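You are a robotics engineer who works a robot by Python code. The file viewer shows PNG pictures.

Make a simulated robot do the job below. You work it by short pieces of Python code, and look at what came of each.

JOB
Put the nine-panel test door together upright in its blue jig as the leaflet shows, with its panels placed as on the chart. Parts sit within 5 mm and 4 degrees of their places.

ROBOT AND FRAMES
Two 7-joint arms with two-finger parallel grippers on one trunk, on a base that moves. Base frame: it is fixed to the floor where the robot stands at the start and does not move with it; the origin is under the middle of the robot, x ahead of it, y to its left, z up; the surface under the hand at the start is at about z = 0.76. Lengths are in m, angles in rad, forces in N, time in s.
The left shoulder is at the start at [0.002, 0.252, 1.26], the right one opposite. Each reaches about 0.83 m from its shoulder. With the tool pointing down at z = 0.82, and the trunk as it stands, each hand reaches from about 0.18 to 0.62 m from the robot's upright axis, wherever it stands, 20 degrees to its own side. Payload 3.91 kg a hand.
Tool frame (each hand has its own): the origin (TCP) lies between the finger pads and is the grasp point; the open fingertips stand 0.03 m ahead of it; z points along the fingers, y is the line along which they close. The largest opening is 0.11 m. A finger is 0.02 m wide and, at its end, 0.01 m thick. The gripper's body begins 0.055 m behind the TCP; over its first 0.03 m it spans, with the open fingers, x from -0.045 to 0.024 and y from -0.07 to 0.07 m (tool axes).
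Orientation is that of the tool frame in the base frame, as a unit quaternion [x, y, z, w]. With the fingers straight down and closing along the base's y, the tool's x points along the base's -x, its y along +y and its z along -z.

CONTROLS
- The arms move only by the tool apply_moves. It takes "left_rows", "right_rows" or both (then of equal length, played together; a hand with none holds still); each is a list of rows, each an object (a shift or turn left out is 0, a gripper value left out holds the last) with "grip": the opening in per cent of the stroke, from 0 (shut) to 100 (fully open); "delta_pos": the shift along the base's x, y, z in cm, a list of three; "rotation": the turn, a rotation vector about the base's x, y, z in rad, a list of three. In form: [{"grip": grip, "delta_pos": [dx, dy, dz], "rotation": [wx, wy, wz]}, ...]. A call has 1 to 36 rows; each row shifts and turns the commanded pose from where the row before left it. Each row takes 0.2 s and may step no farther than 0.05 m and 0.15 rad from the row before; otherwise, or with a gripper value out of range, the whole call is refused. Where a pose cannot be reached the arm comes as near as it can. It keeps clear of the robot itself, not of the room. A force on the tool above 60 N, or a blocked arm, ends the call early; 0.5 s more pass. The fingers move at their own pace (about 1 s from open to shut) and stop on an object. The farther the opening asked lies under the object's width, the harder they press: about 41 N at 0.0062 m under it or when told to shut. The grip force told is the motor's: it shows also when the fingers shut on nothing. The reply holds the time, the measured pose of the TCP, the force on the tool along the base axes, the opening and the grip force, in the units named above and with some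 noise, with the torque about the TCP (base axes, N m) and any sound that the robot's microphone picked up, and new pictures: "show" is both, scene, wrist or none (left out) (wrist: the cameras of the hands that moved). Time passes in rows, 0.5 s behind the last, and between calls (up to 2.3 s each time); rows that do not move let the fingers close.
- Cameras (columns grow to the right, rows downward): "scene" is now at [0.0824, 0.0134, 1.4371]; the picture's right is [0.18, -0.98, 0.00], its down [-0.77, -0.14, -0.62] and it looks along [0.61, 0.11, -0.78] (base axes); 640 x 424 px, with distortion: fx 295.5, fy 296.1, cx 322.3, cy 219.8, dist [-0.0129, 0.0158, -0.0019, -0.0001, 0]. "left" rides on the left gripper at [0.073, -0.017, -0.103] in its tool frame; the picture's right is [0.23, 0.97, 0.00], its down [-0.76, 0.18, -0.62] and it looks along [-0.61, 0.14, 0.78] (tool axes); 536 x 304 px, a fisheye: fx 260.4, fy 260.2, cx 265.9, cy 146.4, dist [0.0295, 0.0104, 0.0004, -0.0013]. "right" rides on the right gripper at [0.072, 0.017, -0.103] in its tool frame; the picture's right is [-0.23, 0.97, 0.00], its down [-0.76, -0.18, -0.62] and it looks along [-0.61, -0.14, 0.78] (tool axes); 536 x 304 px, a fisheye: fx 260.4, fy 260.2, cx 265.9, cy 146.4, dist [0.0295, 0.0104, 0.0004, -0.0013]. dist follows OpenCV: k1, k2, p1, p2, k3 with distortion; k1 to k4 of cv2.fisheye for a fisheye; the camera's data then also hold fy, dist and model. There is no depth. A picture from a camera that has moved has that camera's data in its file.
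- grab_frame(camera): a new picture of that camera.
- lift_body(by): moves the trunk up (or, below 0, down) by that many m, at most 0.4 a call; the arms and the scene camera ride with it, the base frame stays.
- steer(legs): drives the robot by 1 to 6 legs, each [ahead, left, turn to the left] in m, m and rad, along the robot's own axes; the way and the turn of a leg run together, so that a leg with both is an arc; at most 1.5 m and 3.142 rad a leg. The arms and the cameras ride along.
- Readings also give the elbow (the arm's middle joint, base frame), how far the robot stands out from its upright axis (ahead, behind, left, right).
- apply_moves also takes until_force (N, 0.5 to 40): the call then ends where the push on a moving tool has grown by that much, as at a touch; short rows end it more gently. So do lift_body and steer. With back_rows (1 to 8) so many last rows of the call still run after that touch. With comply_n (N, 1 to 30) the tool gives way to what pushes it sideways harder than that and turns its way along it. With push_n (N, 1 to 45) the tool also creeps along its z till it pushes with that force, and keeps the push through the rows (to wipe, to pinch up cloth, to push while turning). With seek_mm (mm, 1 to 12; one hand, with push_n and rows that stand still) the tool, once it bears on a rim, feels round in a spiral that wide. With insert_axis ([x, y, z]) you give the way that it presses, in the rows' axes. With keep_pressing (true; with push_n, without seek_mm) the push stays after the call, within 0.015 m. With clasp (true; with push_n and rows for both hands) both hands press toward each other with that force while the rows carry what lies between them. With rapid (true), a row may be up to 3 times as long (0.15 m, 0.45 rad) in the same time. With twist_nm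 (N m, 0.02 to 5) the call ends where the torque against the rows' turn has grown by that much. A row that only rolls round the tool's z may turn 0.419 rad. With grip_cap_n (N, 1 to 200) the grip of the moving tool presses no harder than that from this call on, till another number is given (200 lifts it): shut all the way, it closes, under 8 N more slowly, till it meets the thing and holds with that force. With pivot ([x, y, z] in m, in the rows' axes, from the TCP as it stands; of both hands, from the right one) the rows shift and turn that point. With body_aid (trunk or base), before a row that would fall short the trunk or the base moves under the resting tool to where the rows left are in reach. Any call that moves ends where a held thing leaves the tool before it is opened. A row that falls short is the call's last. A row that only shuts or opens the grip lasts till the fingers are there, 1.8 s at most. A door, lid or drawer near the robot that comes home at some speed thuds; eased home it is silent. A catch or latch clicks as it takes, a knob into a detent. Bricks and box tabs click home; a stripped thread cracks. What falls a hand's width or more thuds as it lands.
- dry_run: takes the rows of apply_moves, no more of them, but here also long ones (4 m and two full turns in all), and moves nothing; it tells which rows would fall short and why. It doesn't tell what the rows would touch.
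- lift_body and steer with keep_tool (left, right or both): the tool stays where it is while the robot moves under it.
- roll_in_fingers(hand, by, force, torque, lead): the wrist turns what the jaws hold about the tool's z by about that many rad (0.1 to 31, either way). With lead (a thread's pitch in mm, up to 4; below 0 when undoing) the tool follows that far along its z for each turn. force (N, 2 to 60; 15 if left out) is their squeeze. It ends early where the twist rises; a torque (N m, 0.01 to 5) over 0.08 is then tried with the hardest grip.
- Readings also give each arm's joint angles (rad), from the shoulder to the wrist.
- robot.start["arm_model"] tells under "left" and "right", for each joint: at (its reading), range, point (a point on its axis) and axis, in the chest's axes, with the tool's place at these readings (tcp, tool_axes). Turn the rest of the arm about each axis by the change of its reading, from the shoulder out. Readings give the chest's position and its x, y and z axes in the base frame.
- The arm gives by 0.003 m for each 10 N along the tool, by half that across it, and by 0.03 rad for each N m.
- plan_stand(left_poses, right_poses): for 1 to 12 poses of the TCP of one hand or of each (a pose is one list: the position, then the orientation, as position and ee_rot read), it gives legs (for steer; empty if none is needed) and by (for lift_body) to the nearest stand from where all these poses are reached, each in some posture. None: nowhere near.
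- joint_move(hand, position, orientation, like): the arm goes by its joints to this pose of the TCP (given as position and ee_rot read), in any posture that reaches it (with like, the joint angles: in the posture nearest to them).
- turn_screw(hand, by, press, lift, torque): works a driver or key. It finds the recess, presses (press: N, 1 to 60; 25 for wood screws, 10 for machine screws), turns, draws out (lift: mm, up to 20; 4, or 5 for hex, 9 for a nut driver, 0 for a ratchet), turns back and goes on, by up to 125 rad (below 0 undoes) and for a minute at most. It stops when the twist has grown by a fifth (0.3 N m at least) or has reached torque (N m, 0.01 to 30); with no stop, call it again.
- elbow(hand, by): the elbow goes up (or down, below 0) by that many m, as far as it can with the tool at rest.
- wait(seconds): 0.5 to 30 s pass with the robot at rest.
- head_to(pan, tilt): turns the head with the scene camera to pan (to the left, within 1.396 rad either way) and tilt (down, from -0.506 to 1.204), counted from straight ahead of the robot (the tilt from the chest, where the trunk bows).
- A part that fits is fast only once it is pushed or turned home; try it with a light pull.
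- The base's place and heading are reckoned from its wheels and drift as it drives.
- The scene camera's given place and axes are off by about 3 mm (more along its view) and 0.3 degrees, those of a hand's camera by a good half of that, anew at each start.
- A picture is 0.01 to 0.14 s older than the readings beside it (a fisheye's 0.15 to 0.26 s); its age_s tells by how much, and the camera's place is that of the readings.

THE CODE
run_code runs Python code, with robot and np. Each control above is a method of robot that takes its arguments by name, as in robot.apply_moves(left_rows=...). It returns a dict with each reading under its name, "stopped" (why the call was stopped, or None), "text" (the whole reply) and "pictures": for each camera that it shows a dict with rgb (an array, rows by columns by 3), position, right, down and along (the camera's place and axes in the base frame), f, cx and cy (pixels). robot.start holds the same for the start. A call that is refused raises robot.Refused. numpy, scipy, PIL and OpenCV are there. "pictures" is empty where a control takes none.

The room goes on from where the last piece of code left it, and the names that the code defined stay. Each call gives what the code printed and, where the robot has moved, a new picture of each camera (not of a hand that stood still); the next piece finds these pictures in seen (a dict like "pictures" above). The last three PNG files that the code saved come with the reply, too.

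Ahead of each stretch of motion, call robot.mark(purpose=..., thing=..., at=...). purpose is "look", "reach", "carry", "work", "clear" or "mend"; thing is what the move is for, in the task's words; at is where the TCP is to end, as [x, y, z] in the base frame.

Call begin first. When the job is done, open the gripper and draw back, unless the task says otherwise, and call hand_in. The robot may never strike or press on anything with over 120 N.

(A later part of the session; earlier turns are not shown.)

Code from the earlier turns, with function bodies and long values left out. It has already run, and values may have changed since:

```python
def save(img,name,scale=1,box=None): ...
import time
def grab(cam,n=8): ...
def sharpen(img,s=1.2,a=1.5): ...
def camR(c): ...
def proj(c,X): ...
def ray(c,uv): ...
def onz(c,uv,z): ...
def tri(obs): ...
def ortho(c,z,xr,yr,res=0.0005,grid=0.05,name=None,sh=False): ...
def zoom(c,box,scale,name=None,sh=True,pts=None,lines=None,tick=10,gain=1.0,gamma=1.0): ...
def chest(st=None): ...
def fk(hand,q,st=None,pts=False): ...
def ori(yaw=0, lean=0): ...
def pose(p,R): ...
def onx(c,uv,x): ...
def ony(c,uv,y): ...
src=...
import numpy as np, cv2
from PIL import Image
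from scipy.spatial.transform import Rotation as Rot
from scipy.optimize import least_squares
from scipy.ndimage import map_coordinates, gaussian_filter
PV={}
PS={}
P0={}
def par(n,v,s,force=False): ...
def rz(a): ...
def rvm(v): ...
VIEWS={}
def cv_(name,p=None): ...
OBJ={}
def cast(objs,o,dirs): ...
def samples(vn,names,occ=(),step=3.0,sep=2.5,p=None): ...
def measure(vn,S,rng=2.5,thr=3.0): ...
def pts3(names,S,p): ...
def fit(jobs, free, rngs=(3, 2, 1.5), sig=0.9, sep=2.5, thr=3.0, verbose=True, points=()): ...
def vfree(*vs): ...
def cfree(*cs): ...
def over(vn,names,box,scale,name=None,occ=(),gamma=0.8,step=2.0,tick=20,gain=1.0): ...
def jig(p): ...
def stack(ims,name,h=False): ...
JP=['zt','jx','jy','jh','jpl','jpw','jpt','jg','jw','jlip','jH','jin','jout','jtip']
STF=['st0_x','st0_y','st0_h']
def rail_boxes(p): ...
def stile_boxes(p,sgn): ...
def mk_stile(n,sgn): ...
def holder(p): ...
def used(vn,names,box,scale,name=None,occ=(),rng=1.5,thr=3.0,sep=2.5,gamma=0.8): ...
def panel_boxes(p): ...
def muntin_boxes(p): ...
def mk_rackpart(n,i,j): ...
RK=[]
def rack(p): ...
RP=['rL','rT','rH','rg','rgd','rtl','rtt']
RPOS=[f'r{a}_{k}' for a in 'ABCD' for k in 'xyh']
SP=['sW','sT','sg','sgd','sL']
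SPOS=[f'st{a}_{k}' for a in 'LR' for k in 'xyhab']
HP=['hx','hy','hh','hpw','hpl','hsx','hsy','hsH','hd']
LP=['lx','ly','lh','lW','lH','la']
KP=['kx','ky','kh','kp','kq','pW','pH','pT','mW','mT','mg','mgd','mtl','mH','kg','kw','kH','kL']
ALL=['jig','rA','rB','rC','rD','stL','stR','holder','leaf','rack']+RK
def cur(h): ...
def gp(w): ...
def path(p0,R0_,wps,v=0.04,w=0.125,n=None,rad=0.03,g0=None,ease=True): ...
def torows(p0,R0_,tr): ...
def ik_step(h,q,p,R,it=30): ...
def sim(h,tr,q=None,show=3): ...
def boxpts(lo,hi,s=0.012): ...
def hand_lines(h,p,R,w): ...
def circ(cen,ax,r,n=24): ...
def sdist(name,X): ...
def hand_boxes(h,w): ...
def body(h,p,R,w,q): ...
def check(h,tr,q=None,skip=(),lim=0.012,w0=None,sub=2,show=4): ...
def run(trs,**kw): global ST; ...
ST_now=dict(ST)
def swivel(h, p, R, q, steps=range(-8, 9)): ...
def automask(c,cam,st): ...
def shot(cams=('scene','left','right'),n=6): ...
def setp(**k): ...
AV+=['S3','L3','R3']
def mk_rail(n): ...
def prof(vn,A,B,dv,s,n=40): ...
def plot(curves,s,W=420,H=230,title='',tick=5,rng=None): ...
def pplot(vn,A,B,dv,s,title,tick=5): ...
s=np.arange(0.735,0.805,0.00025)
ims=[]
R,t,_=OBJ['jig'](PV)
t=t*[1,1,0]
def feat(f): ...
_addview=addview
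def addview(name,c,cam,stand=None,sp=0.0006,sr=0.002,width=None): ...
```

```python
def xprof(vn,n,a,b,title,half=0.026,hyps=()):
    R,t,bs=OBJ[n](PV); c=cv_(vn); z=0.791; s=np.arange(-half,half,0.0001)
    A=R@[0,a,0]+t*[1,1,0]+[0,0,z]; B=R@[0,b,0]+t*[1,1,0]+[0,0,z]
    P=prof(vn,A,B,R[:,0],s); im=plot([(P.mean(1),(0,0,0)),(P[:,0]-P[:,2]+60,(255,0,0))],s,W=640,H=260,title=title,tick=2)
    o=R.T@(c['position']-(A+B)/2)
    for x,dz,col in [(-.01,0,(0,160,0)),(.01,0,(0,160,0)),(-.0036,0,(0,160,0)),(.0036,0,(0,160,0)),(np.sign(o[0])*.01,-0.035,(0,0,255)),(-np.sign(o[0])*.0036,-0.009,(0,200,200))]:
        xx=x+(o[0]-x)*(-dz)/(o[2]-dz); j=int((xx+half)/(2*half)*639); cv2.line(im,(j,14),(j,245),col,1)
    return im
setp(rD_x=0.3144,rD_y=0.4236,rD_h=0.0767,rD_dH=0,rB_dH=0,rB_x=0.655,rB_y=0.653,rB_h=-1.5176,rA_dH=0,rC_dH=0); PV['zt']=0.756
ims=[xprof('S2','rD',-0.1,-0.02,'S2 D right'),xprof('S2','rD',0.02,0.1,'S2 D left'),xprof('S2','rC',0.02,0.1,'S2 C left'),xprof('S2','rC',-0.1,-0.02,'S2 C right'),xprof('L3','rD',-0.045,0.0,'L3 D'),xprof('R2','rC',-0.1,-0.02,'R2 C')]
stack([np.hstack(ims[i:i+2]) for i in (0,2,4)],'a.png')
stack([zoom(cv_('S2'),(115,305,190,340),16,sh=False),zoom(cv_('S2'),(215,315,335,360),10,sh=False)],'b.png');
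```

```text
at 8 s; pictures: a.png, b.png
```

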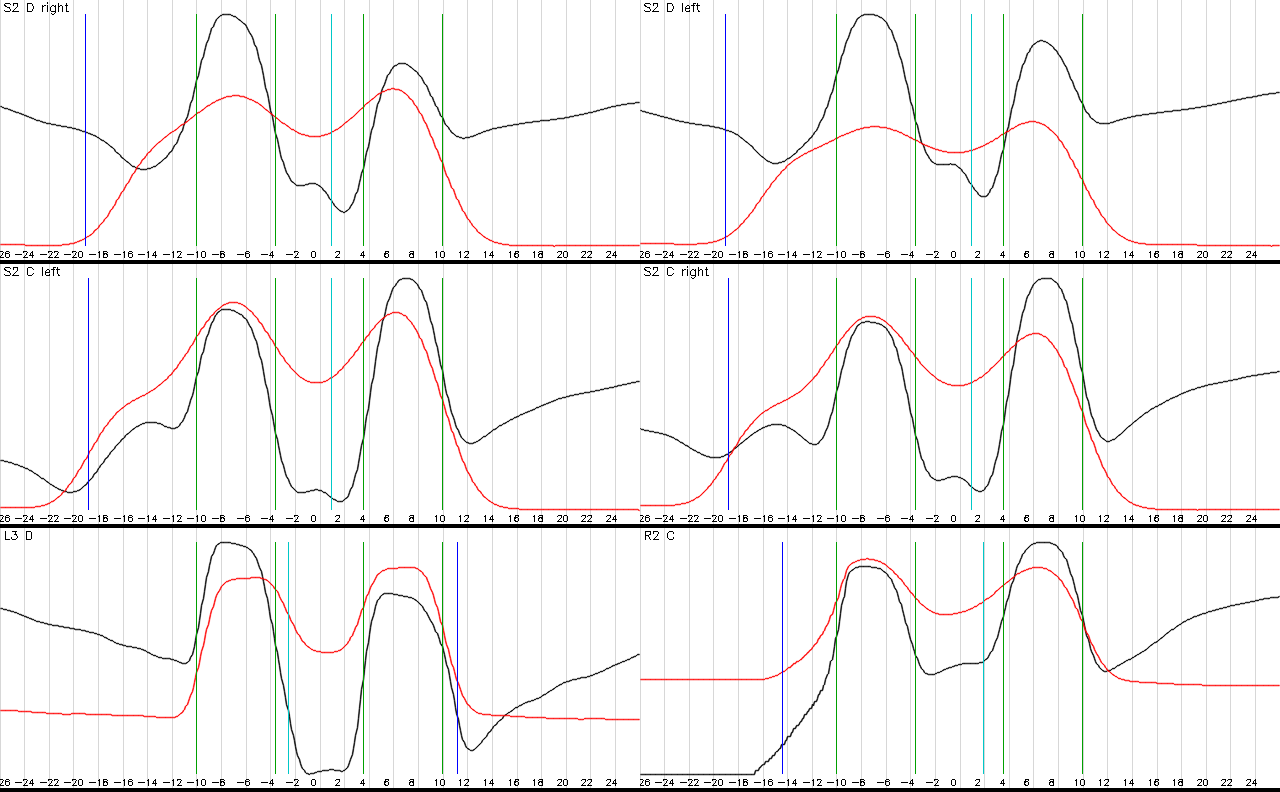

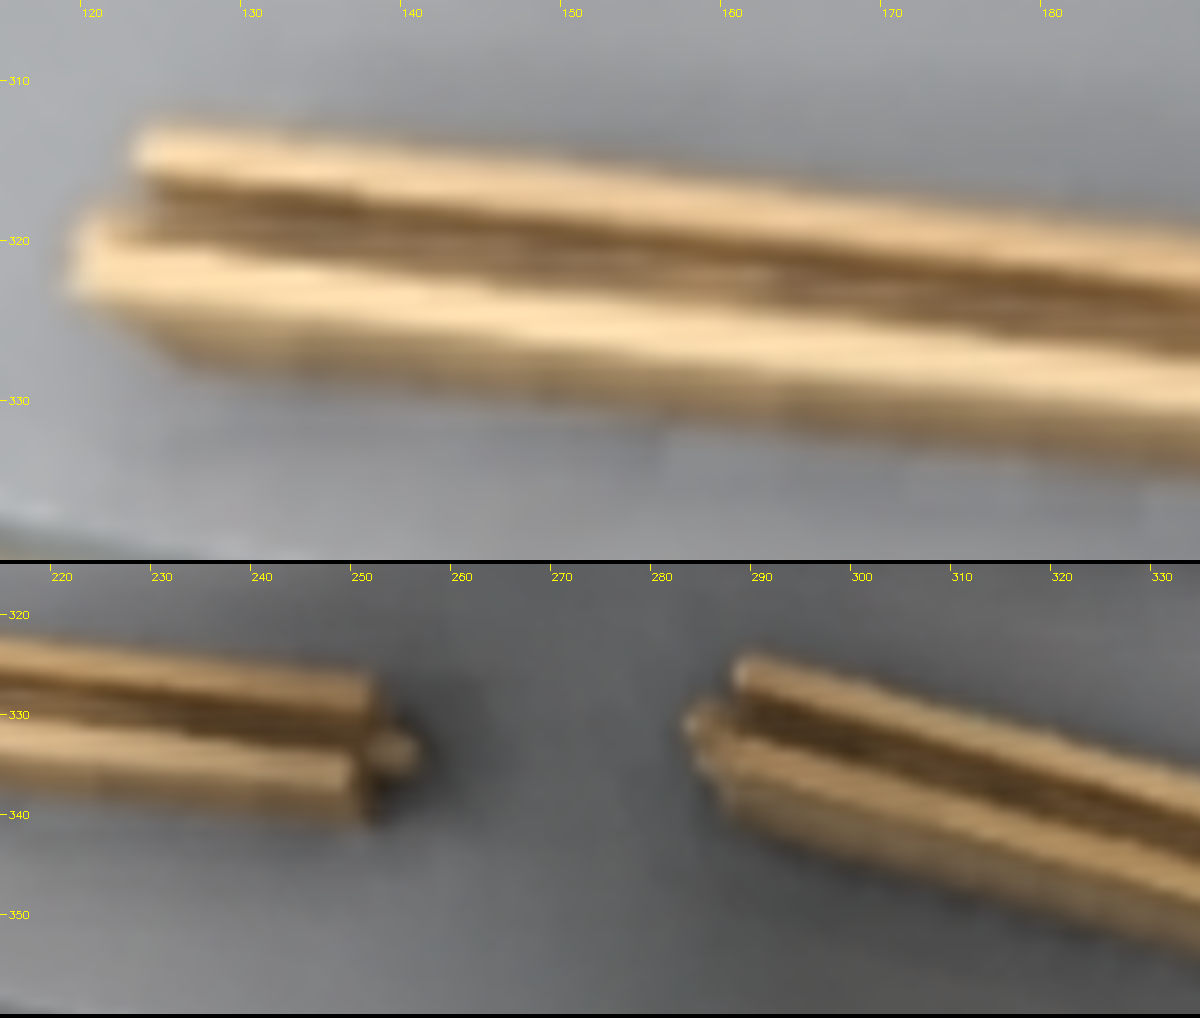

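```python
ims=[zoom(VIEWS[v],b,9,gamma=0.6,sh=False) for v,b in [('L2',(145,65,185,110)),('L2',(340,105,380,150)),('L3',(205,75,245,120)),('L3',(290,92,330,137))]]
ims2=[zoom(VIEWS[v],b,9,gamma=0.6,sh=False) for v,b in [('R1',(152,102,192,147)),('R1',(352,62,392,107)),('R3',(188,92,228,137)),('R3',(312,68,352,113))]]
stack([np.hstack(ims),np.hstack(ims2)],'a.png')
def leafview(vn,res=0.0003,u=(-0.215,0.215),w=(0,0.305)):
    R,t,_=OBJ['leaf'](PV); Y,Z=np.meshgrid(np.arange(u[1],u[0],-res),np.arange(w[1],w[0],-res))
    X=np.stack([0*Y,Y,Z],-1)@R.T+t; uv=proj(cv_(vn),X).astype(np.float32)
    return cv2.remap(sharpen(VIEWS[vn]['rgb'],1.0,1.5),uv[...,0],uv[...,1],cv2.INTER_CUBIC)
stack([leafview('L2',0.0002,(-0.21,0.12),(0,0.11)),leafview('R2',0.0002,(-0.1,0.21),(0,0.11))],'b.png');
```

```text
at 8 s; pictures: a.png, b.png
```

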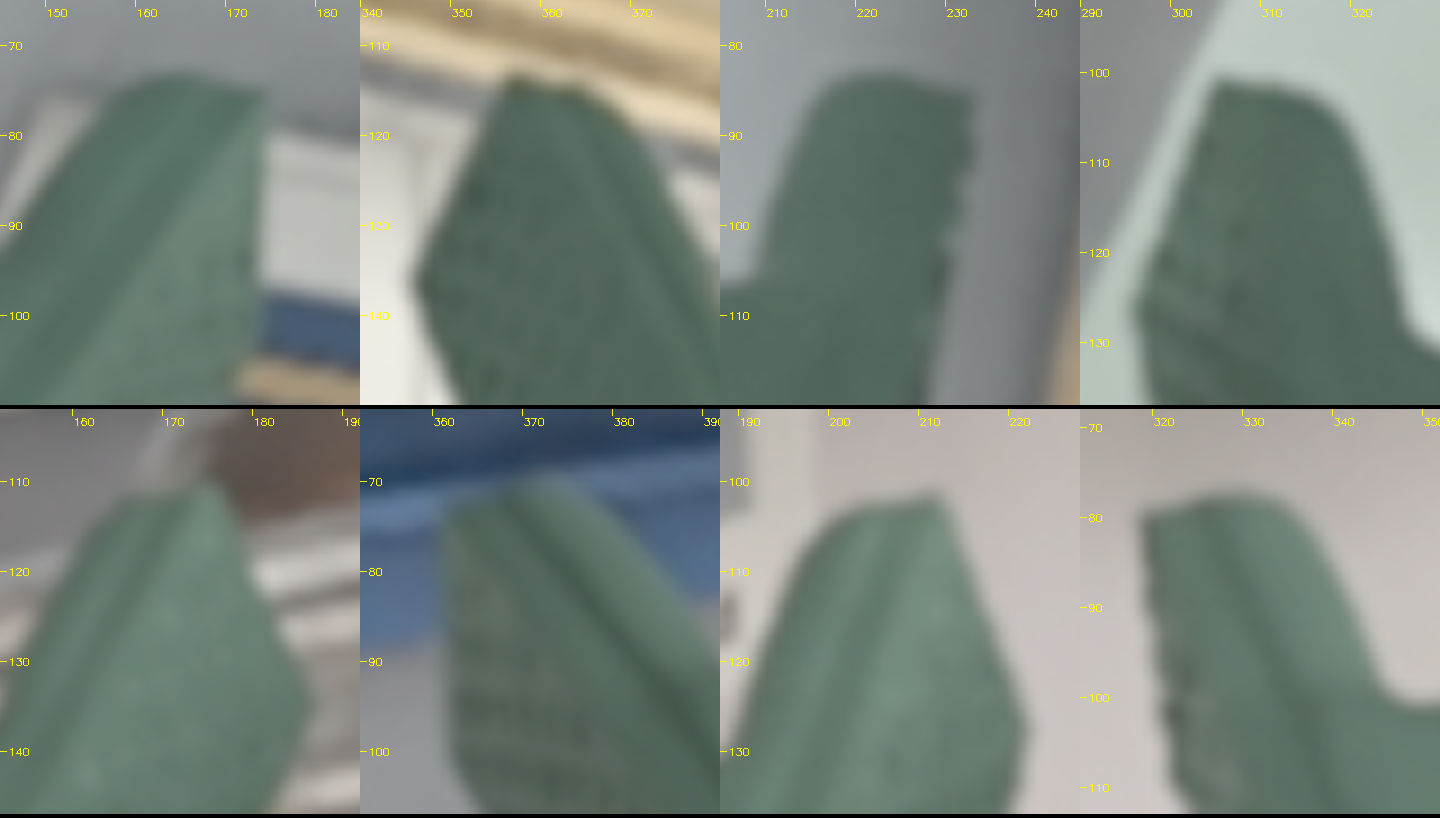

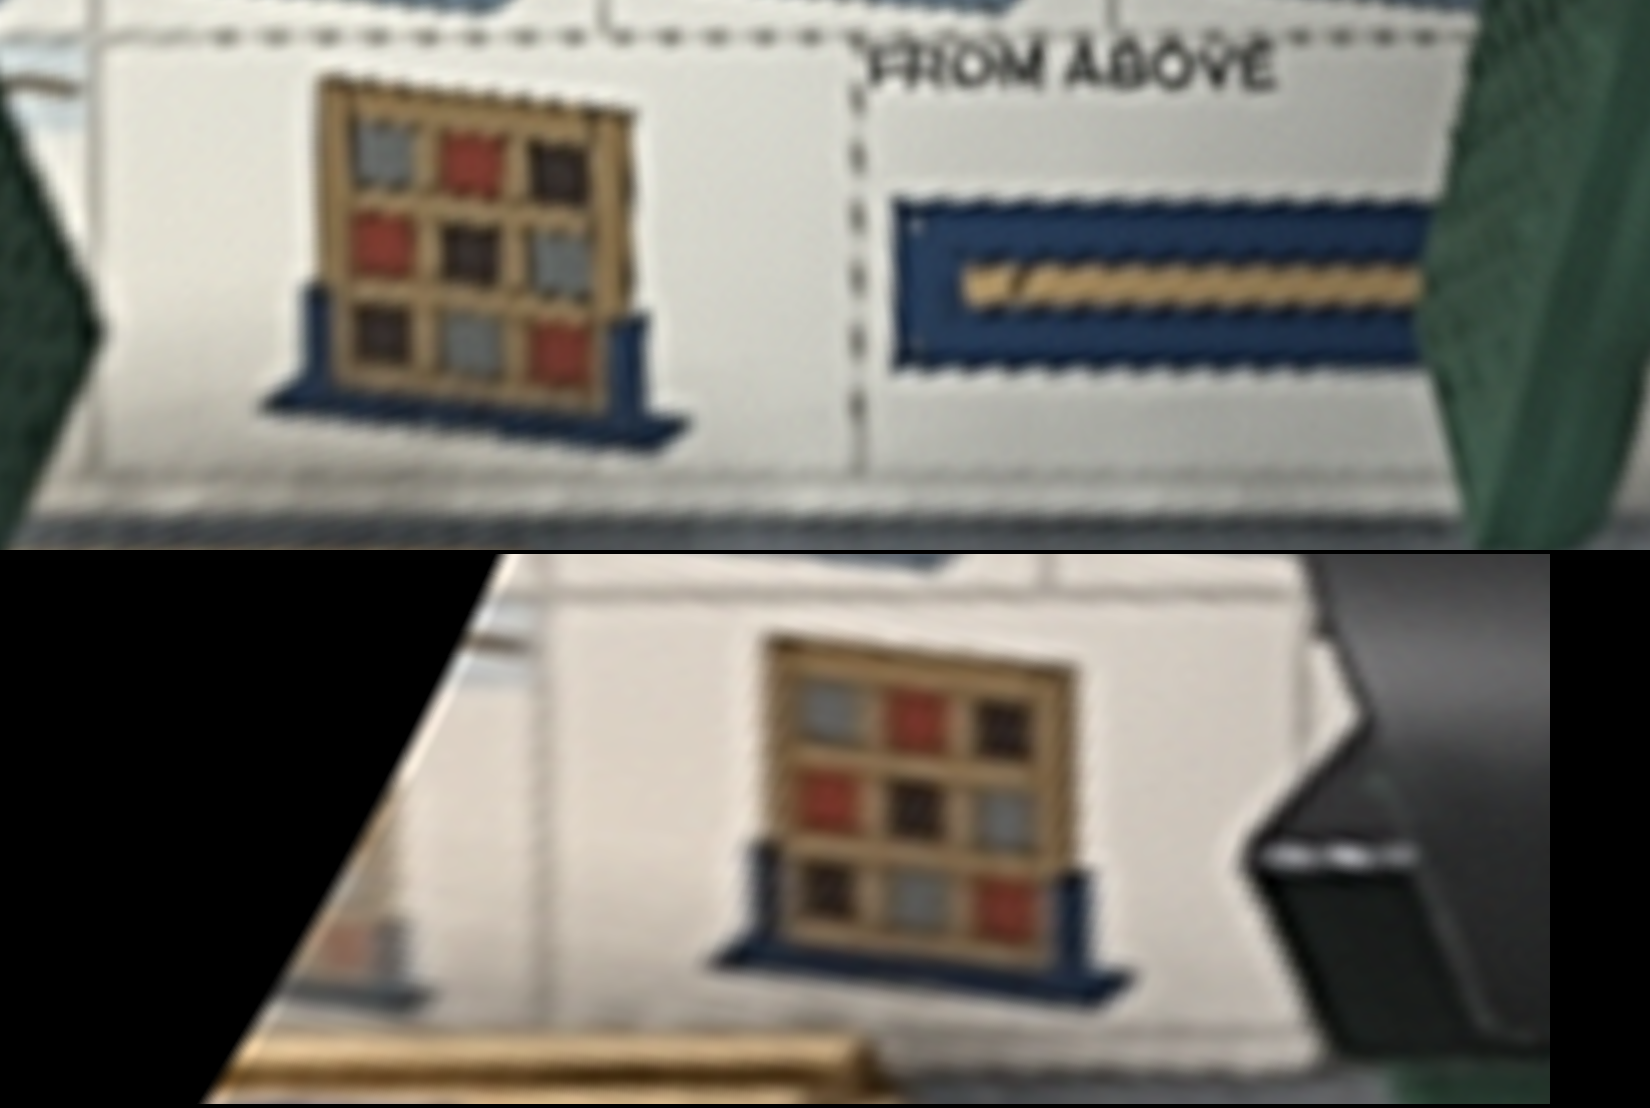

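```python
MOUNT={}
for h,vs,sts in (('left',['L0','L2','L3'],[robot.start,ST_now,VIEWS['L3']['st']]),('right',['R0','R2','R3'],[robot.start,ST_now,VIEWS['R3']['st']])):
    Rs=[];ts=[]
    for v,st in zip(vs,sts):
        Rt=Rot.from_quat(st[h+'_ee_rot']).as_matrix(); Rs.append(Rt.T@VIEWS[v]['R0'].T); ts.append(Rt.T@(VIEWS[v]['p0']-st[h+'_position']))
    print(h,np.array(ts)); Rm=Rot.from_matrix(Rs); print(Rm.as_rotvec())
    MOUNT[h]=(Rm.mean().as_matrix(),np.mean(ts,0))
def toolcam(h,p=None):
    p=p or PV; Rm,tm=MOUNT[h]; c=dict(VIEWS[h[0].upper()+'0'])
    Rw=Rm@rvm([p[f'{h}_r{i}'] for i in range(3)]); c['position']=tm+Rm@np.array([p[f'{h}_t{i}'] for i in range(3)])
    c['right'],c['down'],c['along']=Rw.T; return c
FP={'left':[(-1,.1103,1,(174.8,75.0)),(-1,.1103,-1,(174.1,102.8)),(1,.1103,1,(356.7,113.0)),(1,.1103,-1,(345.9,136.3)),(-1,.0396,1,(233.3,85.3)),(1,.0396,1,(304.8,100.4)),(1,.0396,-1,(295.8,126.4))],
    'right':[(-1,.110,1,(175.6,109.6)),(-1,.110,-1,(187.2,134.9)),(1,.110,1,(360.9,73.4)),(1,.110,-1,(362.2,101.6)),(-1,.0598,1,(212.4,101.3)),(-1,.0598,-1,(222.6,127.7)),(1,.0598,1,(318.4,79.8))]}
par('fx',0.01,0.002);par('fz',0.03,0.001);par('fy',0,0.0005)
def fres(p):
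    r=[]
    for h in FP:
        c=toolcam(h,p); X=np.array([[sx*p['fx'],sy*(w/2+p['fy']),p['fz']] for sy,w,sx,uv in FP[h]])
        e=proj(c,X)-np.array([a[3] for a in FP[h]]); r.append((e/np.array([[0.5,0.6] if a[2]>0 else [0.6,1.5] for a in FP[h]])).ravel())
    return np.concatenate(r)
print('before',np.round(fres(PV),1))
fr=cfree('left','right')+['fx','fz','fy']
def f_(z):
    p=dict(PV); p.update({k:P0[k]+a*PS[k] for k,a in zip(fr,z)}); return np.r_[fres(p),z]
s=least_squares(f_,np.zeros(len(fr))); print({k:round((P0[k]+a*PS[k])*1000,1) for k,a in zip(fr,s.x)}); print(np.round(s.fun[:28],1))
im=leafview('L2',0.0001,(0.04,0.15),(0.01,0.10)).astype(float)
ims=[]
for x0 in (285,460,640):
    yy=np.arange(0,900); P=np.mean([im[np.clip((yy+0.11*(x-x0)).astype(int),0,899),x] for x in range(x0-25,x0+25)],0)
    ims.append(plot([(P.mean(1),(0,0,0)),(100+P[:,0]-P[:,2],(255,0,0)),(100+2*(P[:,1]-P[:,2]),(0,160,0))],yy/10000,W=1100,H=200,tick=2))
stack(ims,'a.png'); Image.fromarray(im.astype(np.uint8)).resize((550,450)).save('b.png')
```

```text
left [[ 0.0718 -0.0193 -0.1044]
 [ 0.073  -0.0185 -0.1044]
 [ 0.0738 -0.0168 -0.1047]]
[[-0.5666 -0.4506  1.2887]
 [-0.5677 -0.4514  1.2872]
 [-0.5701 -0.452   1.2866]]
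right [[ 0.0703  0.016  -0.1055]
 [ 0.0709  0.0153 -0.1033]
 [ 0.0727  0.0161 -0.1028]]
[[-0.4783 -0.6045  1.7235]
 [-0.48   -0.605   1.7232]
 [-0.4805 -0.6064  1.7239]]
before [ 1.8 -4.4  0.2 -0.4 -1.7 -5.7 -3.5 -1.   5.1 -4.1 -4.5 -6.1 -4.6 -1.4 -3.7 -4.1 -1.5 -1.2 -4.6 -7.4 -3.7 -1.3 -1.5 -5.9 -0.2 -1.5 -7.2 -5.9]
{'left_t0': np.float64(1.0), 'left_t1': np.float64(-1.1), 'left_t2': np.float64(-3.0), 'left_r0': np.float64(0.7), 'left_r1': np.float64(-0.4), 'left_r2': np.float64(-0.1), 'right_t0': np.float64(-0.2), 'right_t1': np.float64(-1.7), 'right_t2': np.float64(-1.8), 'right_r0': np.float64(0.5), 'right_r1': np.float64(0.5), 'right_r2': np.float64(-3.7), 'fx': np.float64(9.5), 'fz': np.float64(30.0), 'fy': np.float64(1.4)}
[-0.2  0.1 -1.2  0.   0.6 -0.2 -0.5 -0.   1.7  0.4 -0.4 -0.2 -0.5 -0.4 -0.2  1.4 -0.3 -0.3  0.1 -1.2 -0.3 -0.4  0.7  0.2  0.1 -0.5 -0.2 -0.1]
at 8 s; pictures: a.png, b.png
```

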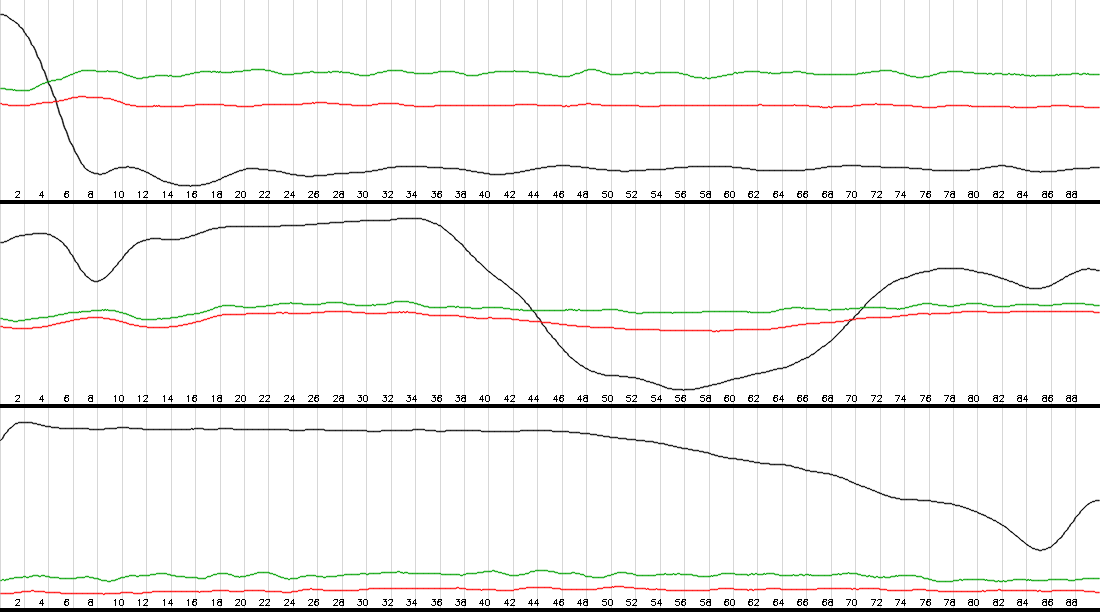

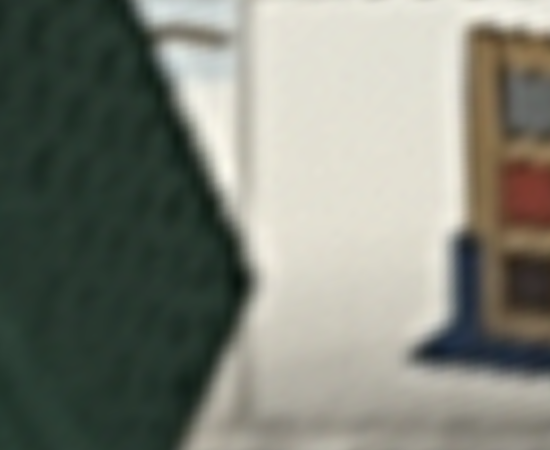

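```python
MOUNT['left']=(MOUNT['left'][0],np.array([0.073,-0.017,-0.103])); MOUNT['right']=(MOUNT['right'][0],np.array([0.072,0.017,-0.103])); PS['fy']=0.002
s=least_squares(f_,np.zeros(len(fr))); print({k:float(round((P0[k]+a*PS[k])*1000,1)) for k,a in zip(fr,s.x)}); print(np.round(s.fun[:28],1))
print(VIEWS['S2']['p0'],VIEWS['S3']['p0'],VIEWS['S2']['R0'][2],VIEWS['S3']['R0'][2])
fsrc=src[src.index('def fit('):src.index('def vfree')]
fsrc=fsrc.replace("points=()):","extra=None):").replace("""            dz=-np.linalg.solve(Hs,(J*w[:,None]).T@(r*w)+z)""","""            gv=(J*w[:,None]).T@(r*w)+z
            if extra is not None:
                e0=extra(PV); Je=np.stack([(extra({**PV,f:PV[f]+sg[k]*1e-3})-e0)/1e-3 for k,f in enumerate(free)],1); Hs=Hs+Je.T@Je; gv=gv+Je.T@e0
            dz=-np.linalg.solve(Hs,gv)""")
exec(fsrc)
setp(rB_dH=-0.0105,rD_dH=-0.0105,rB_x=0.655,rB_y=0.6625,rB_h=-1.518,rD_x=0.3165,rD_y=0.431,rD_h=0.077)
for a in 'ABCD': PS[f'r{a}_dH']=0.003
PS['rA_dH']=PS['rC_dH']=1e-5
for v in AV:
    for i in range(3): PS[f'v{v}_t{i}']=0.0009
# let L3 settle on the low rail first
fit([('L3',['rD'],())],vfree('L3'),rngs=(7,4),sep=2.2)
im=leafview('L2',0.0001,(-0.025,0.085),(0.01,0.10)).astype(float)
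ims=[]
for x0 in (420,590,770):
    yy=np.arange(0,900); P=np.mean([im[np.clip((yy+0.11*(x-x0)).astype(int),0,899),x] for x in range(x0-25,x0+25)],0)
    ims.append(plot([(P.mean(1),(0,0,0)),(100+P[:,0]-P[:,2],(255,0,0)),(100+2*(P[:,1]-P[:,2]),(0,160,0))],yy/10000,W=1100,H=200,tick=2))
stack(ims,'a.png'); Image.fromarray(im.astype(np.uint8)).resize((550,450)).save('b.png')
print(np.round([PV[k]*1000 for k in vfree('L3')],1))
```

```text
{'left_t0': -0.1, 'left_t1': -0.6, 'left_t2': -4.7, 'left_r0': 0.6, 'left_r1': -0.8, 'left_r2': -0.3, 'right_t0': -1.2, 'right_t1': -0.7, 'right_t2': -2.3, 'right_r0': 0.1, 'right_r1': 0.0, 'right_r2': -3.7, 'fx': 9.5, 'fz': 30.5, 'fy': 1.6}
[-0.1  0.1 -1.1  0.1  0.5 -0.2 -0.7  0.   1.1  0.3  0.  -0.1 -0.2 -0.3 -0.1  1.4 -0.1 -0.3  0.  -1.2 -0.4 -0.3  0.3  0.3 -0.1 -0.4  0.2 -0.1]
[0.1802 0.1518 1.3219] [0.1811 0.1519 1.3209] [ 0.612   0.1118 -0.7829] [ 0.6116  0.1118 -0.7833]
L3:121/0.11

[-3.3 -0.9 -0.1  0.7 -2.1 -2.1]
at 8 s; pictures: a.png, b.png
```

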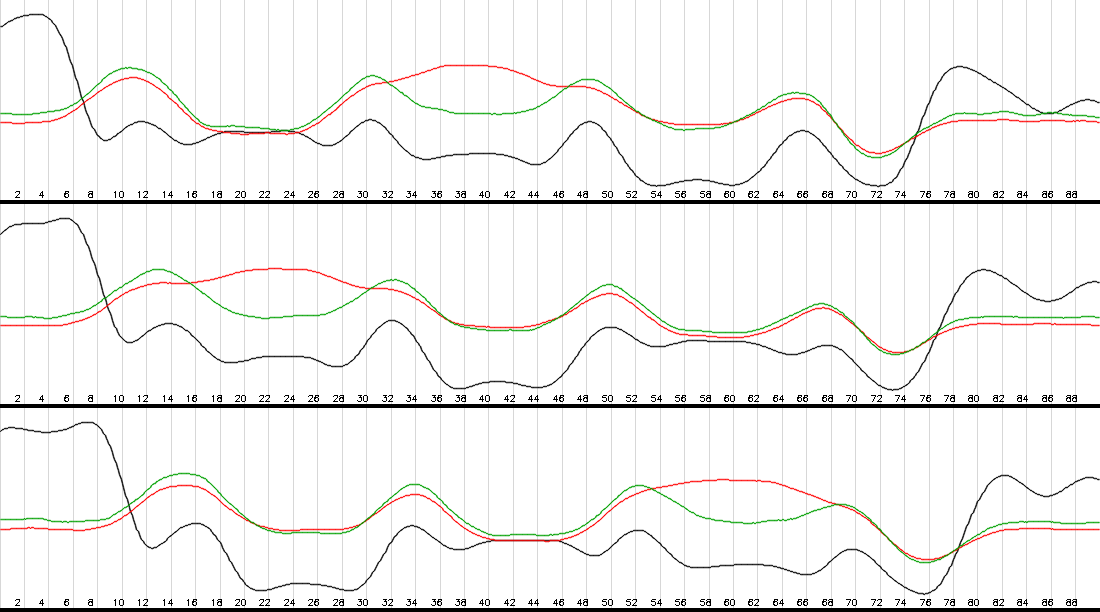

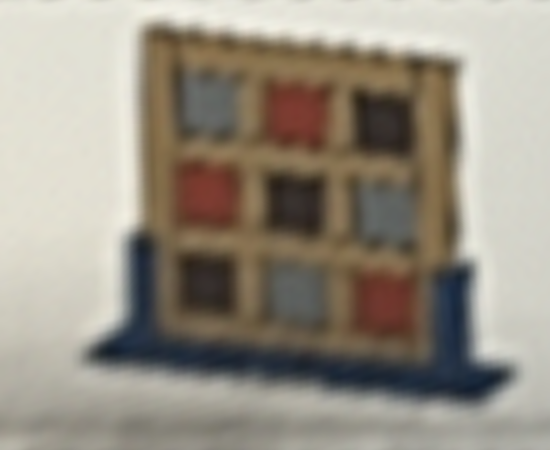

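```python
setp(kH=0.009,kz=0.014,pH=0.075,mH=0.080); 
ALLP=JP+RP+RPOS+['rB_dH','rD_dH']+SP+SPOS+HP+LP+KP+['kz','fx','fy','fz']
setp(lx=0.582,lH=0.309,la=0.5236)
t=time.time()
fit([(v,ALL,()) for v in AV],ALLP+cfree('scene','left','right')+vfree(*AV)+STF,rngs=(2.5,1.5),sep=2.2,extra=fres)
for v in AV: print(v,np.round([PV[k]*1000 for k in vfree(v)],1))
print(time.time()-t)
stack([over('L3',ALL,(0,0,330,215),2.5),over('S3',ALL,(435,230,640,424),2.8)],'a.png',h=True);
```

```text
S0:896/0.10 L0:553/0.18 R0:1365/0.14 S1:964/0.12 L1:598/0.15 R1:1245/0.14 S2:1874/0.14 L2:774/0.11 R2:1545/0.17 S3:2470/0.13 L3:428/0.16 R3:228/0.23
zt=761.5(1.3); jx=442.7(0.5); jy=166.7(0.4); jh=-8.5(1.3); jpl=199.8(0.4); jpw=49.7(0.1); jpt=8.0(0.4); jg=10.6(0.1); jw=17.7(0.1); jlip=13.5(0.2); jH=110.0(0.4); jin=159.0(0.4); jout=169.3(0.3); jtip=140.4(0.4); rL=121.9(0.4); rT=10.1(0.1); rH=33.8(0.2); rg=3.6(0.1); rgd=9.2(0.9); rtl=7.9(0.6); rtt=3.1(0.4); rA_x=552.7(0.7); rA_y=489.8(0.9); rA_h=-7.7(1.7); rB_x=655.1(8.0); rB_y=659.4(1.3); rB_h=-1513.3(5.4); rC_x=327.2(0.5); rC_y=119.9(0.5); rC_h=-82.7(1.5); rD_x=315.0(0.6); rD_y=428.1(1.4); rD_h=76.9(1.8); rB_dH=-10.4(0.5); rD_dH=-11.3(0.7); sW=17.6(0.1); sT=9.8(0.1); sg=3.4(0.1); sgd=9.0(0.6); sL=315.0(0.8); stL_x=671.2(1.1); stL_y=80.5(0.7); stL_h=12.6(8.6); stL_a=2.3(1.9); stL_b=1.3(2.9); stR_x=670.4(1.0); stR_y=-9.6(0.8); stR_h=5.0(8.2); stR_a=0.9(2.0); stR_b=0.4(2.7); hx=670.3(1.0); hy=35.4(0.6); hh=-6.4(5.6); hpw=29.7(0.8); hpl=84.9(0.5); hsx=17.3(0.5); hsy=23.7(0.3); hsH=66.6(0.7); hd=44.8(0.3); lx=579.2(0.9); ly=362.9(0.8); lh=-4.0(2.7); lW=209.5(0.5); lH=306.3(0.7); la=526.9(3.4); kx=434.1(0.8); ky=-207.7(0.8); kh=-8.7(1.3); kp=55.1(0.1); kq=94.9(0.2); pW=39.0(0.2); pH=79.5(0.5); pT=2.6(0.0); mW=12.4(0.1); mT=10.1(0.1); mg=3.6(0.1); mgd=8.0(2.0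); mtl=7.5(0.6); mH=84.6(0.6); kg=3.2(0.1); kw=11.2(0.1); kH=13.5(0.3); kL=142.5(0.4); kz=5.8(0.7); fx=9.4(0.2); fy=1.4(0.2); fz=30.7(0.8); scene_t0=0.6(0.9); scene_t1=1.3(1.0); scene_t2=-2.7(1.1); scene_r0=1.1(1.5); scene_r1=2.7(1.5); scene_r2=0.6(1.4); left_t0=-0.2(0.3); left_t1=-0.7(0.6); left_t2=-3.8(0.9); left_r0=1.1(1.4); left_r1=0.0(1.4); left_r2=1.1(1.3); right_t0=-0.9(0.3); right_t1=-1.1(0.6); right_t2=-1.2(0.9); right_r0=-1.2(1.4); right_r1=-1.7(1.4); right_r2=-3.6(1.3); st0_x=-0.1(0.7); st0_y=-0.8(0.9); st0_h=1.7(1.3)
S0 [ 0.5 -0.  -0.1 -0.   1.1  0.3]
L0 [ 0.6  0.2  0.1 -0.3 -0.  -1.1]
R0 [-0.2  0.1 -0.3 -1.1  0.1  0.6]
S1 [-0.2 -0.1  0.1 -0.1  0.  -0.2]
L1 [-0.8 -0.4 -1.9 -1.1  1.1  1.7]
R1 [-0.8  1.   0.3 -1.7 -1.3  0.3]
S2 [-0.1  0.1  0.   0.  -0.3  0.1]
L2 [ 0.7 -0.5  1.8  2.9 -0.2  0.1]
R2 [ 1.4 -0.7  0.8  1.9  0.  -0.6]
S3 [-0.2  0.2 -0.2  0.3 -0.4 -0.2]
L3 [-0.   0.2  0.1 -1.  -0.1  0.2]
R3 [ 0.3  0.7  0.1 -0.7  1.   0. ]
75.03855109214783
at 8 s; pictures: a.png
```

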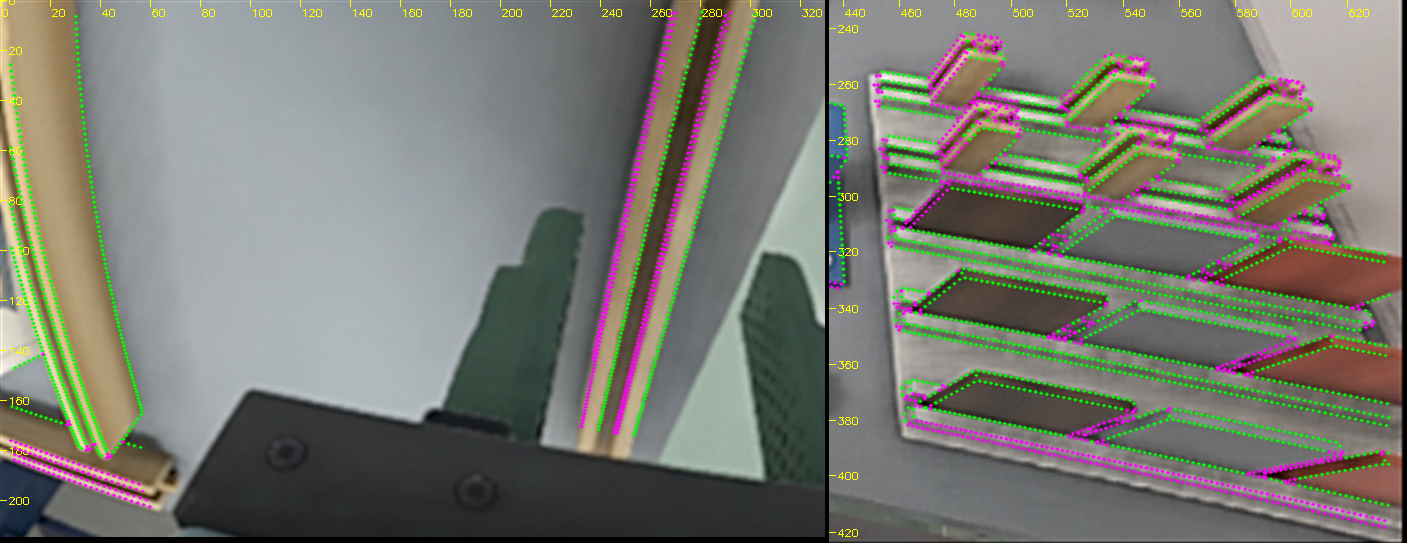

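```python
OBJ['room']=lambda p:(np.eye(3),np.zeros(3),[((0.267,-0.38,0),(0.83,0.71,p['zt']))])
QA=ori(90+np.degrees(PV['rA_h']))
p0,Q0=cur('left')
tr=path(p0,Q0,[([0.45,0.465,0.875],QA,gp(0.04)),([PV['rA_x'],PV['rA_y'],0.845],QA,gp(0.036))],g0=gp(0.04),rad=0.1)
check('left',tr)
robot.mark(purpose='reach',thing='bottom rail (wide rail by the leaflet)',at=[PV['rA_x'],PV['rA_y'],0.812])
run({'left':tr}); shot(('scene','left'))
stack([over('L4',ALL,(0,0,536,220),2.6),zoom(cv_('L4'),(0,0,230,190),4,tick=0)],'a.png');
```

```text
3 tcp [0.421 0.455 0.868] q [ 1.59  1.14 -1.37  2.07 -1.81  1.49 -0.64] elb [0.212 0.68  1.09 ] err 0.0000
7 tcp [0.541 0.487 0.848] q [ 1.64  0.91 -1.37  1.52 -1.79  1.47 -0.98] elb [0.273 0.634 1.076] err 0.0000
8 tcp [0.553 0.49  0.845] q [ 1.64  0.88 -1.37  1.46 -1.79  1.46 -1.01] elb [0.279 0.628 1.074] err 0.0000
left 9 rows; near: {} maxerr 0.0000
t 10.3 stopped: None {"left joints allow a turn about the tool's z of": [1.92, -4.014]}
left p [0.5514 0.4896 0.8463] dp mm [-1.3 -0.2  1.3] dr mrad [-1.4 -1.4 -2.2] F [-0.5, 0.0, 0.3] T [0.01, 0.01, -0.01] w 0.0365 0.0 q [1.642, 0.883, -1.356, 1.471, -1.794, 1.471, -1.009] elb [0.277, 0.6292, 1.0709]
['S4', 'L4']
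at 10 s; pictures: scene, left, a.png
```

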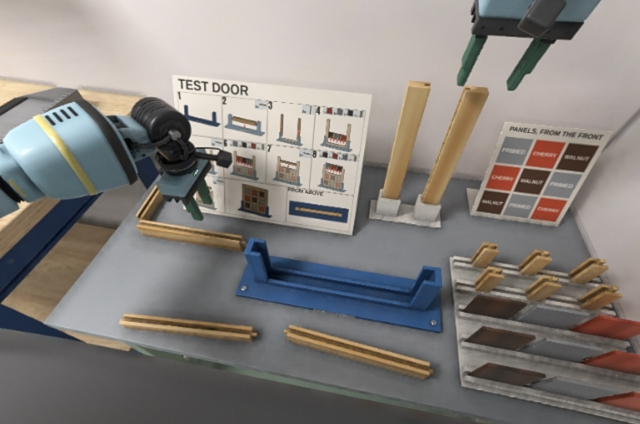

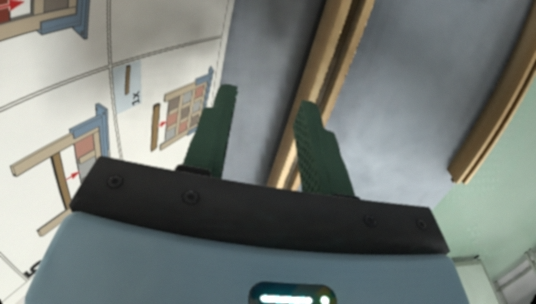

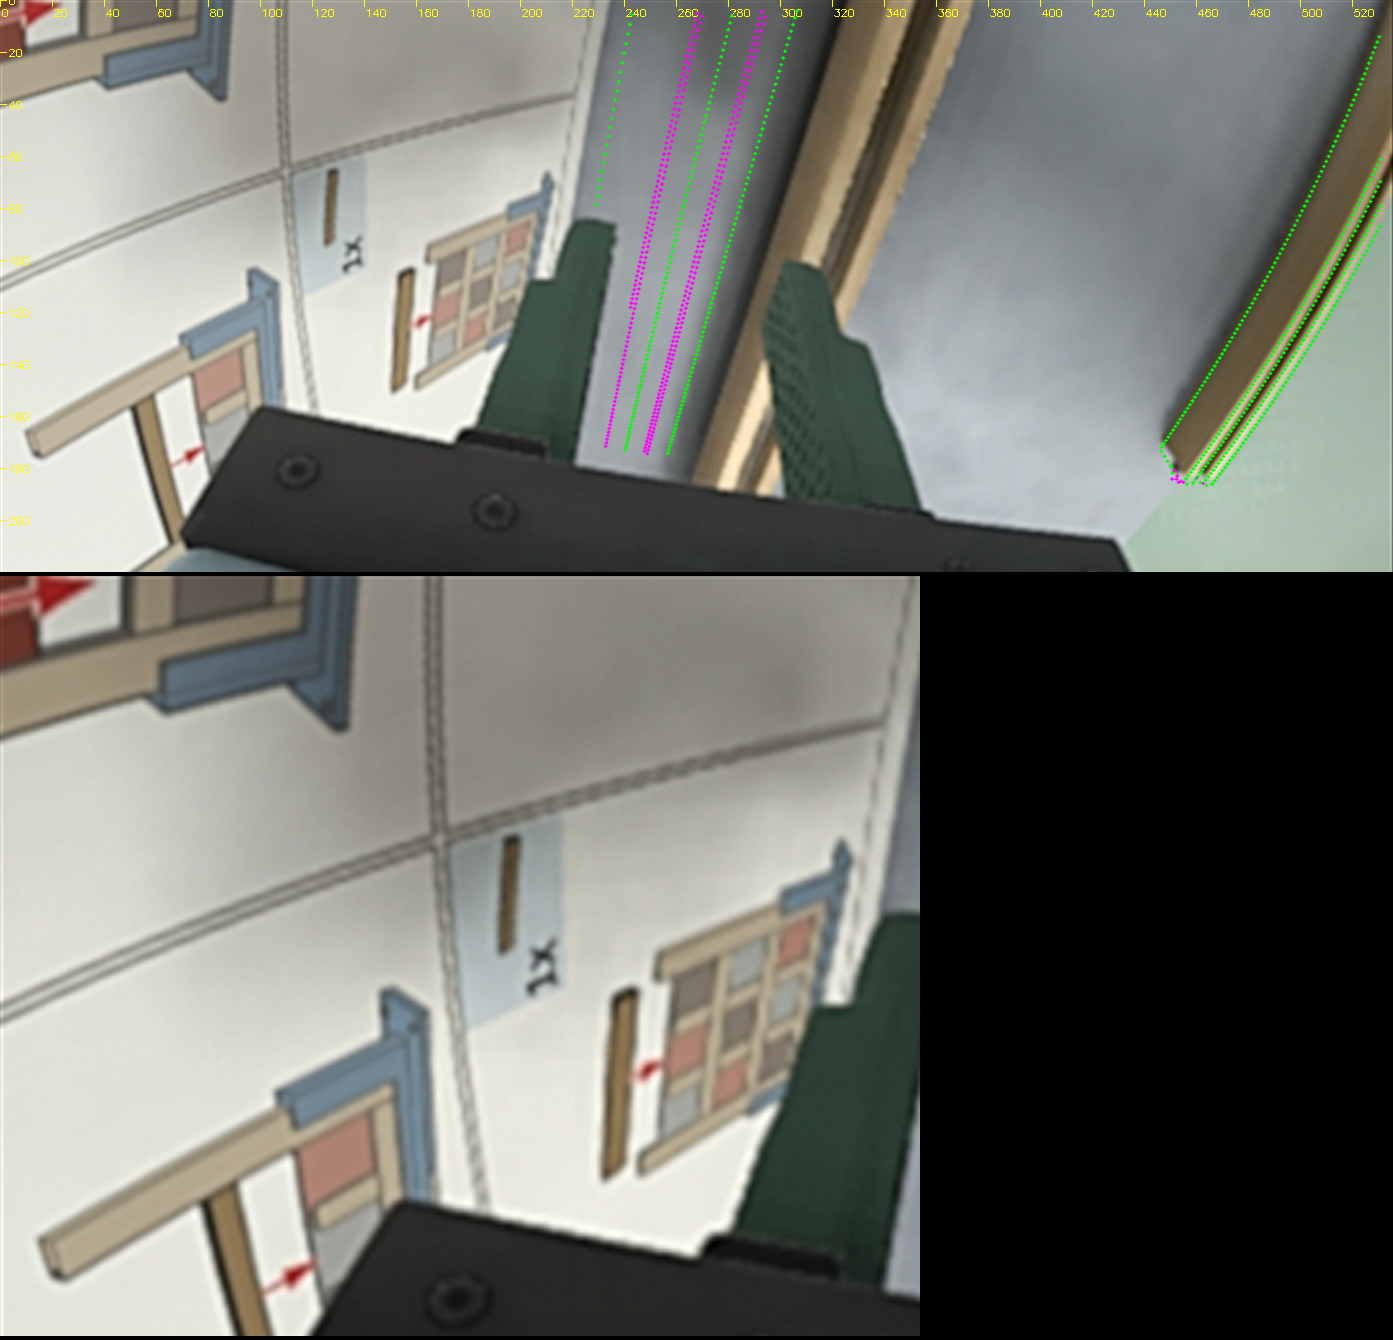

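```python
d=np.abs(VIEWS['S4']['rgbf']-VIEWS['S3']['rgbf']).mean(2)
stack([np.clip(np.repeat(d[...,None],3,2)*3,0,255).astype(np.uint8),over('S4',ALL,(120,150,380,280),4.5)],'a.png')
c=cv_('S4'); X=onz(c,[(136.5,225.5),(139.5,220.0),(240,241.5),(241.5,236)],PV['zt']+0.034); print(X)
print(onz(cv_('L4'),[(347,2),(374,2),(300,120),(281,185),(222,70),(232,2)],PV['zt']+0.034)); print(onz(cv_('L4'),[(222,70),(232,2)],PV['zt']))
```

```text
[[0.4994 0.6308 0.7955]
 [0.515  0.6329 0.7955]
 [0.5003 0.3877 0.7955]
 [0.5147 0.3895 0.7955]]
[[0.5194 0.4175 0.7955]
 [0.5033 0.4119 0.7955]
 [0.5236 0.5038 0.7955]
 [0.5198 0.572  0.7955]
 [0.5833 0.4779 0.7955]
 [0.5841 0.4339 0.7955]]
[[0.5864 0.4923 0.7615]
 [0.5875 0.4387 0.7615]]
at 10 s; pictures: a.png
```

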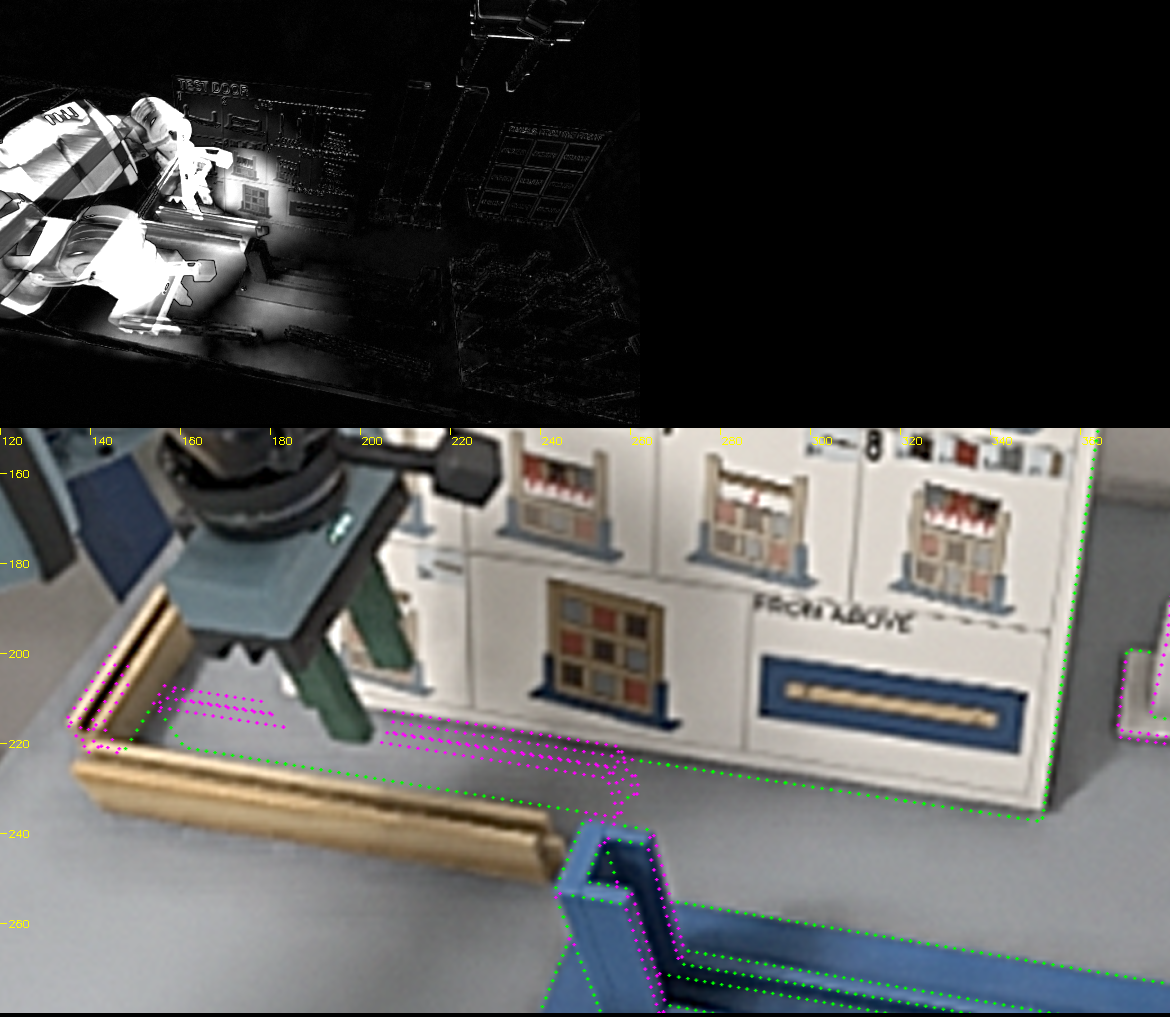

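```python
for k,v,s in (('x',0.5105,.005),('y',0.510,.005),('h',-0.005,.02)): par('rA2_'+k,v,s)
mk_rail('rA2'); PS['rA2_dH']=1e-5
STAT=['jig','rB','rC','rD','stL','stR','holder']
fit([('S4',STAT+RK,('leaf','rA2')),('L4',['rD'],())],vfree('S4','L4'),rngs=(2,))
fit([('S4',['rA2'],('jig',)),('L4',['rA2'],())],['rA2_x','rA2_y','rA2_h'],rngs=(5,3))
fit([('S4',STAT+RK+['rA2'],('leaf',)),('L4',['rD','rA2'],())],['rA2_x','rA2_y','rA2_h','rg','rT','rgd']+vfree('S4','L4'),rngs=(2,1.5))
print(np.round([PV[k]*1000 for k in vfree('L4')],1))
def toolpose(vn,p=None):
    c=cv_(vn,p); h=c['cam']; t=toolcam(h,p); Rt=camR(c).T@camR(t); return c['position']-Rt@t['position'],Rot.from_matrix(Rt)
p,R=toolpose('L4'); print(p,(R*QA.inv()).as_rotvec())
stack([over('L4',['rA2','rD'],(250,0,536,200),3),over('S4',['rA2'],(125,205,255,260),6.5,occ=('jig',))],'a.png');
```

```text
S4:1711/0.14 L4:230/0.25

S4:54/1.02 L4:217/0.55
rA2_x=513.4(0.1); rA2_y=516.9(3.0); rA2_h=-8.0(1.2)
S4:1618/0.14 L4:429/0.31
rA2_x=513.4(0.4); rA2_y=508.6(3.1); rA2_h=-9.0(2.2); rg=3.7(0.1); rT=10.0(0.1); rgd=11.1(0.8)
[-0.   0.  -0.1 -1.7  2.5  0.8]
[0.5515 0.4873 0.8468] [-0.0027 -0.0016  0.    ]
at 10 s; pictures: a.png
```

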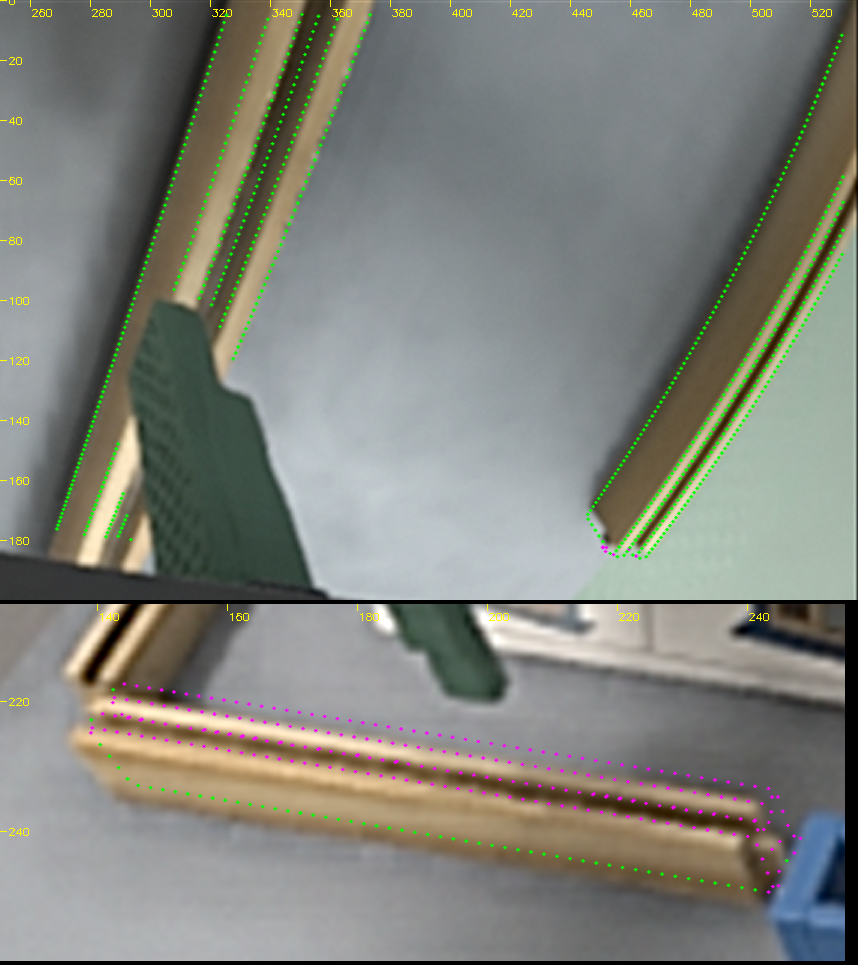

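```python
shot(('scene','left'))
for a,b in (('S4','S5'),('L4','L5')): print(np.abs(VIEWS[a]['rgbf']-VIEWS[b]['rgbf']).mean(2).max(), VIEWS[a]['age_s'],VIEWS[b]['age_s'],VIEWS[b]['p0'],VIEWS[a]['p0'])
stack([over('L5',['rA2','rD'],(250,0,536,200),3),over('S5',['rA2'],(125,205,255,260),6.5,occ=('jig',))],'a.png');
```

```text
['S5', 'L5']
3.1666667 0.027 0.027 [0.1813 0.1519 1.32  ] [0.1813 0.1519 1.32  ]
13.055557 0.229 0.229 [0.5678 0.4145 0.9499] [0.5678 0.4145 0.9499]
at 10 s; pictures: a.png
```

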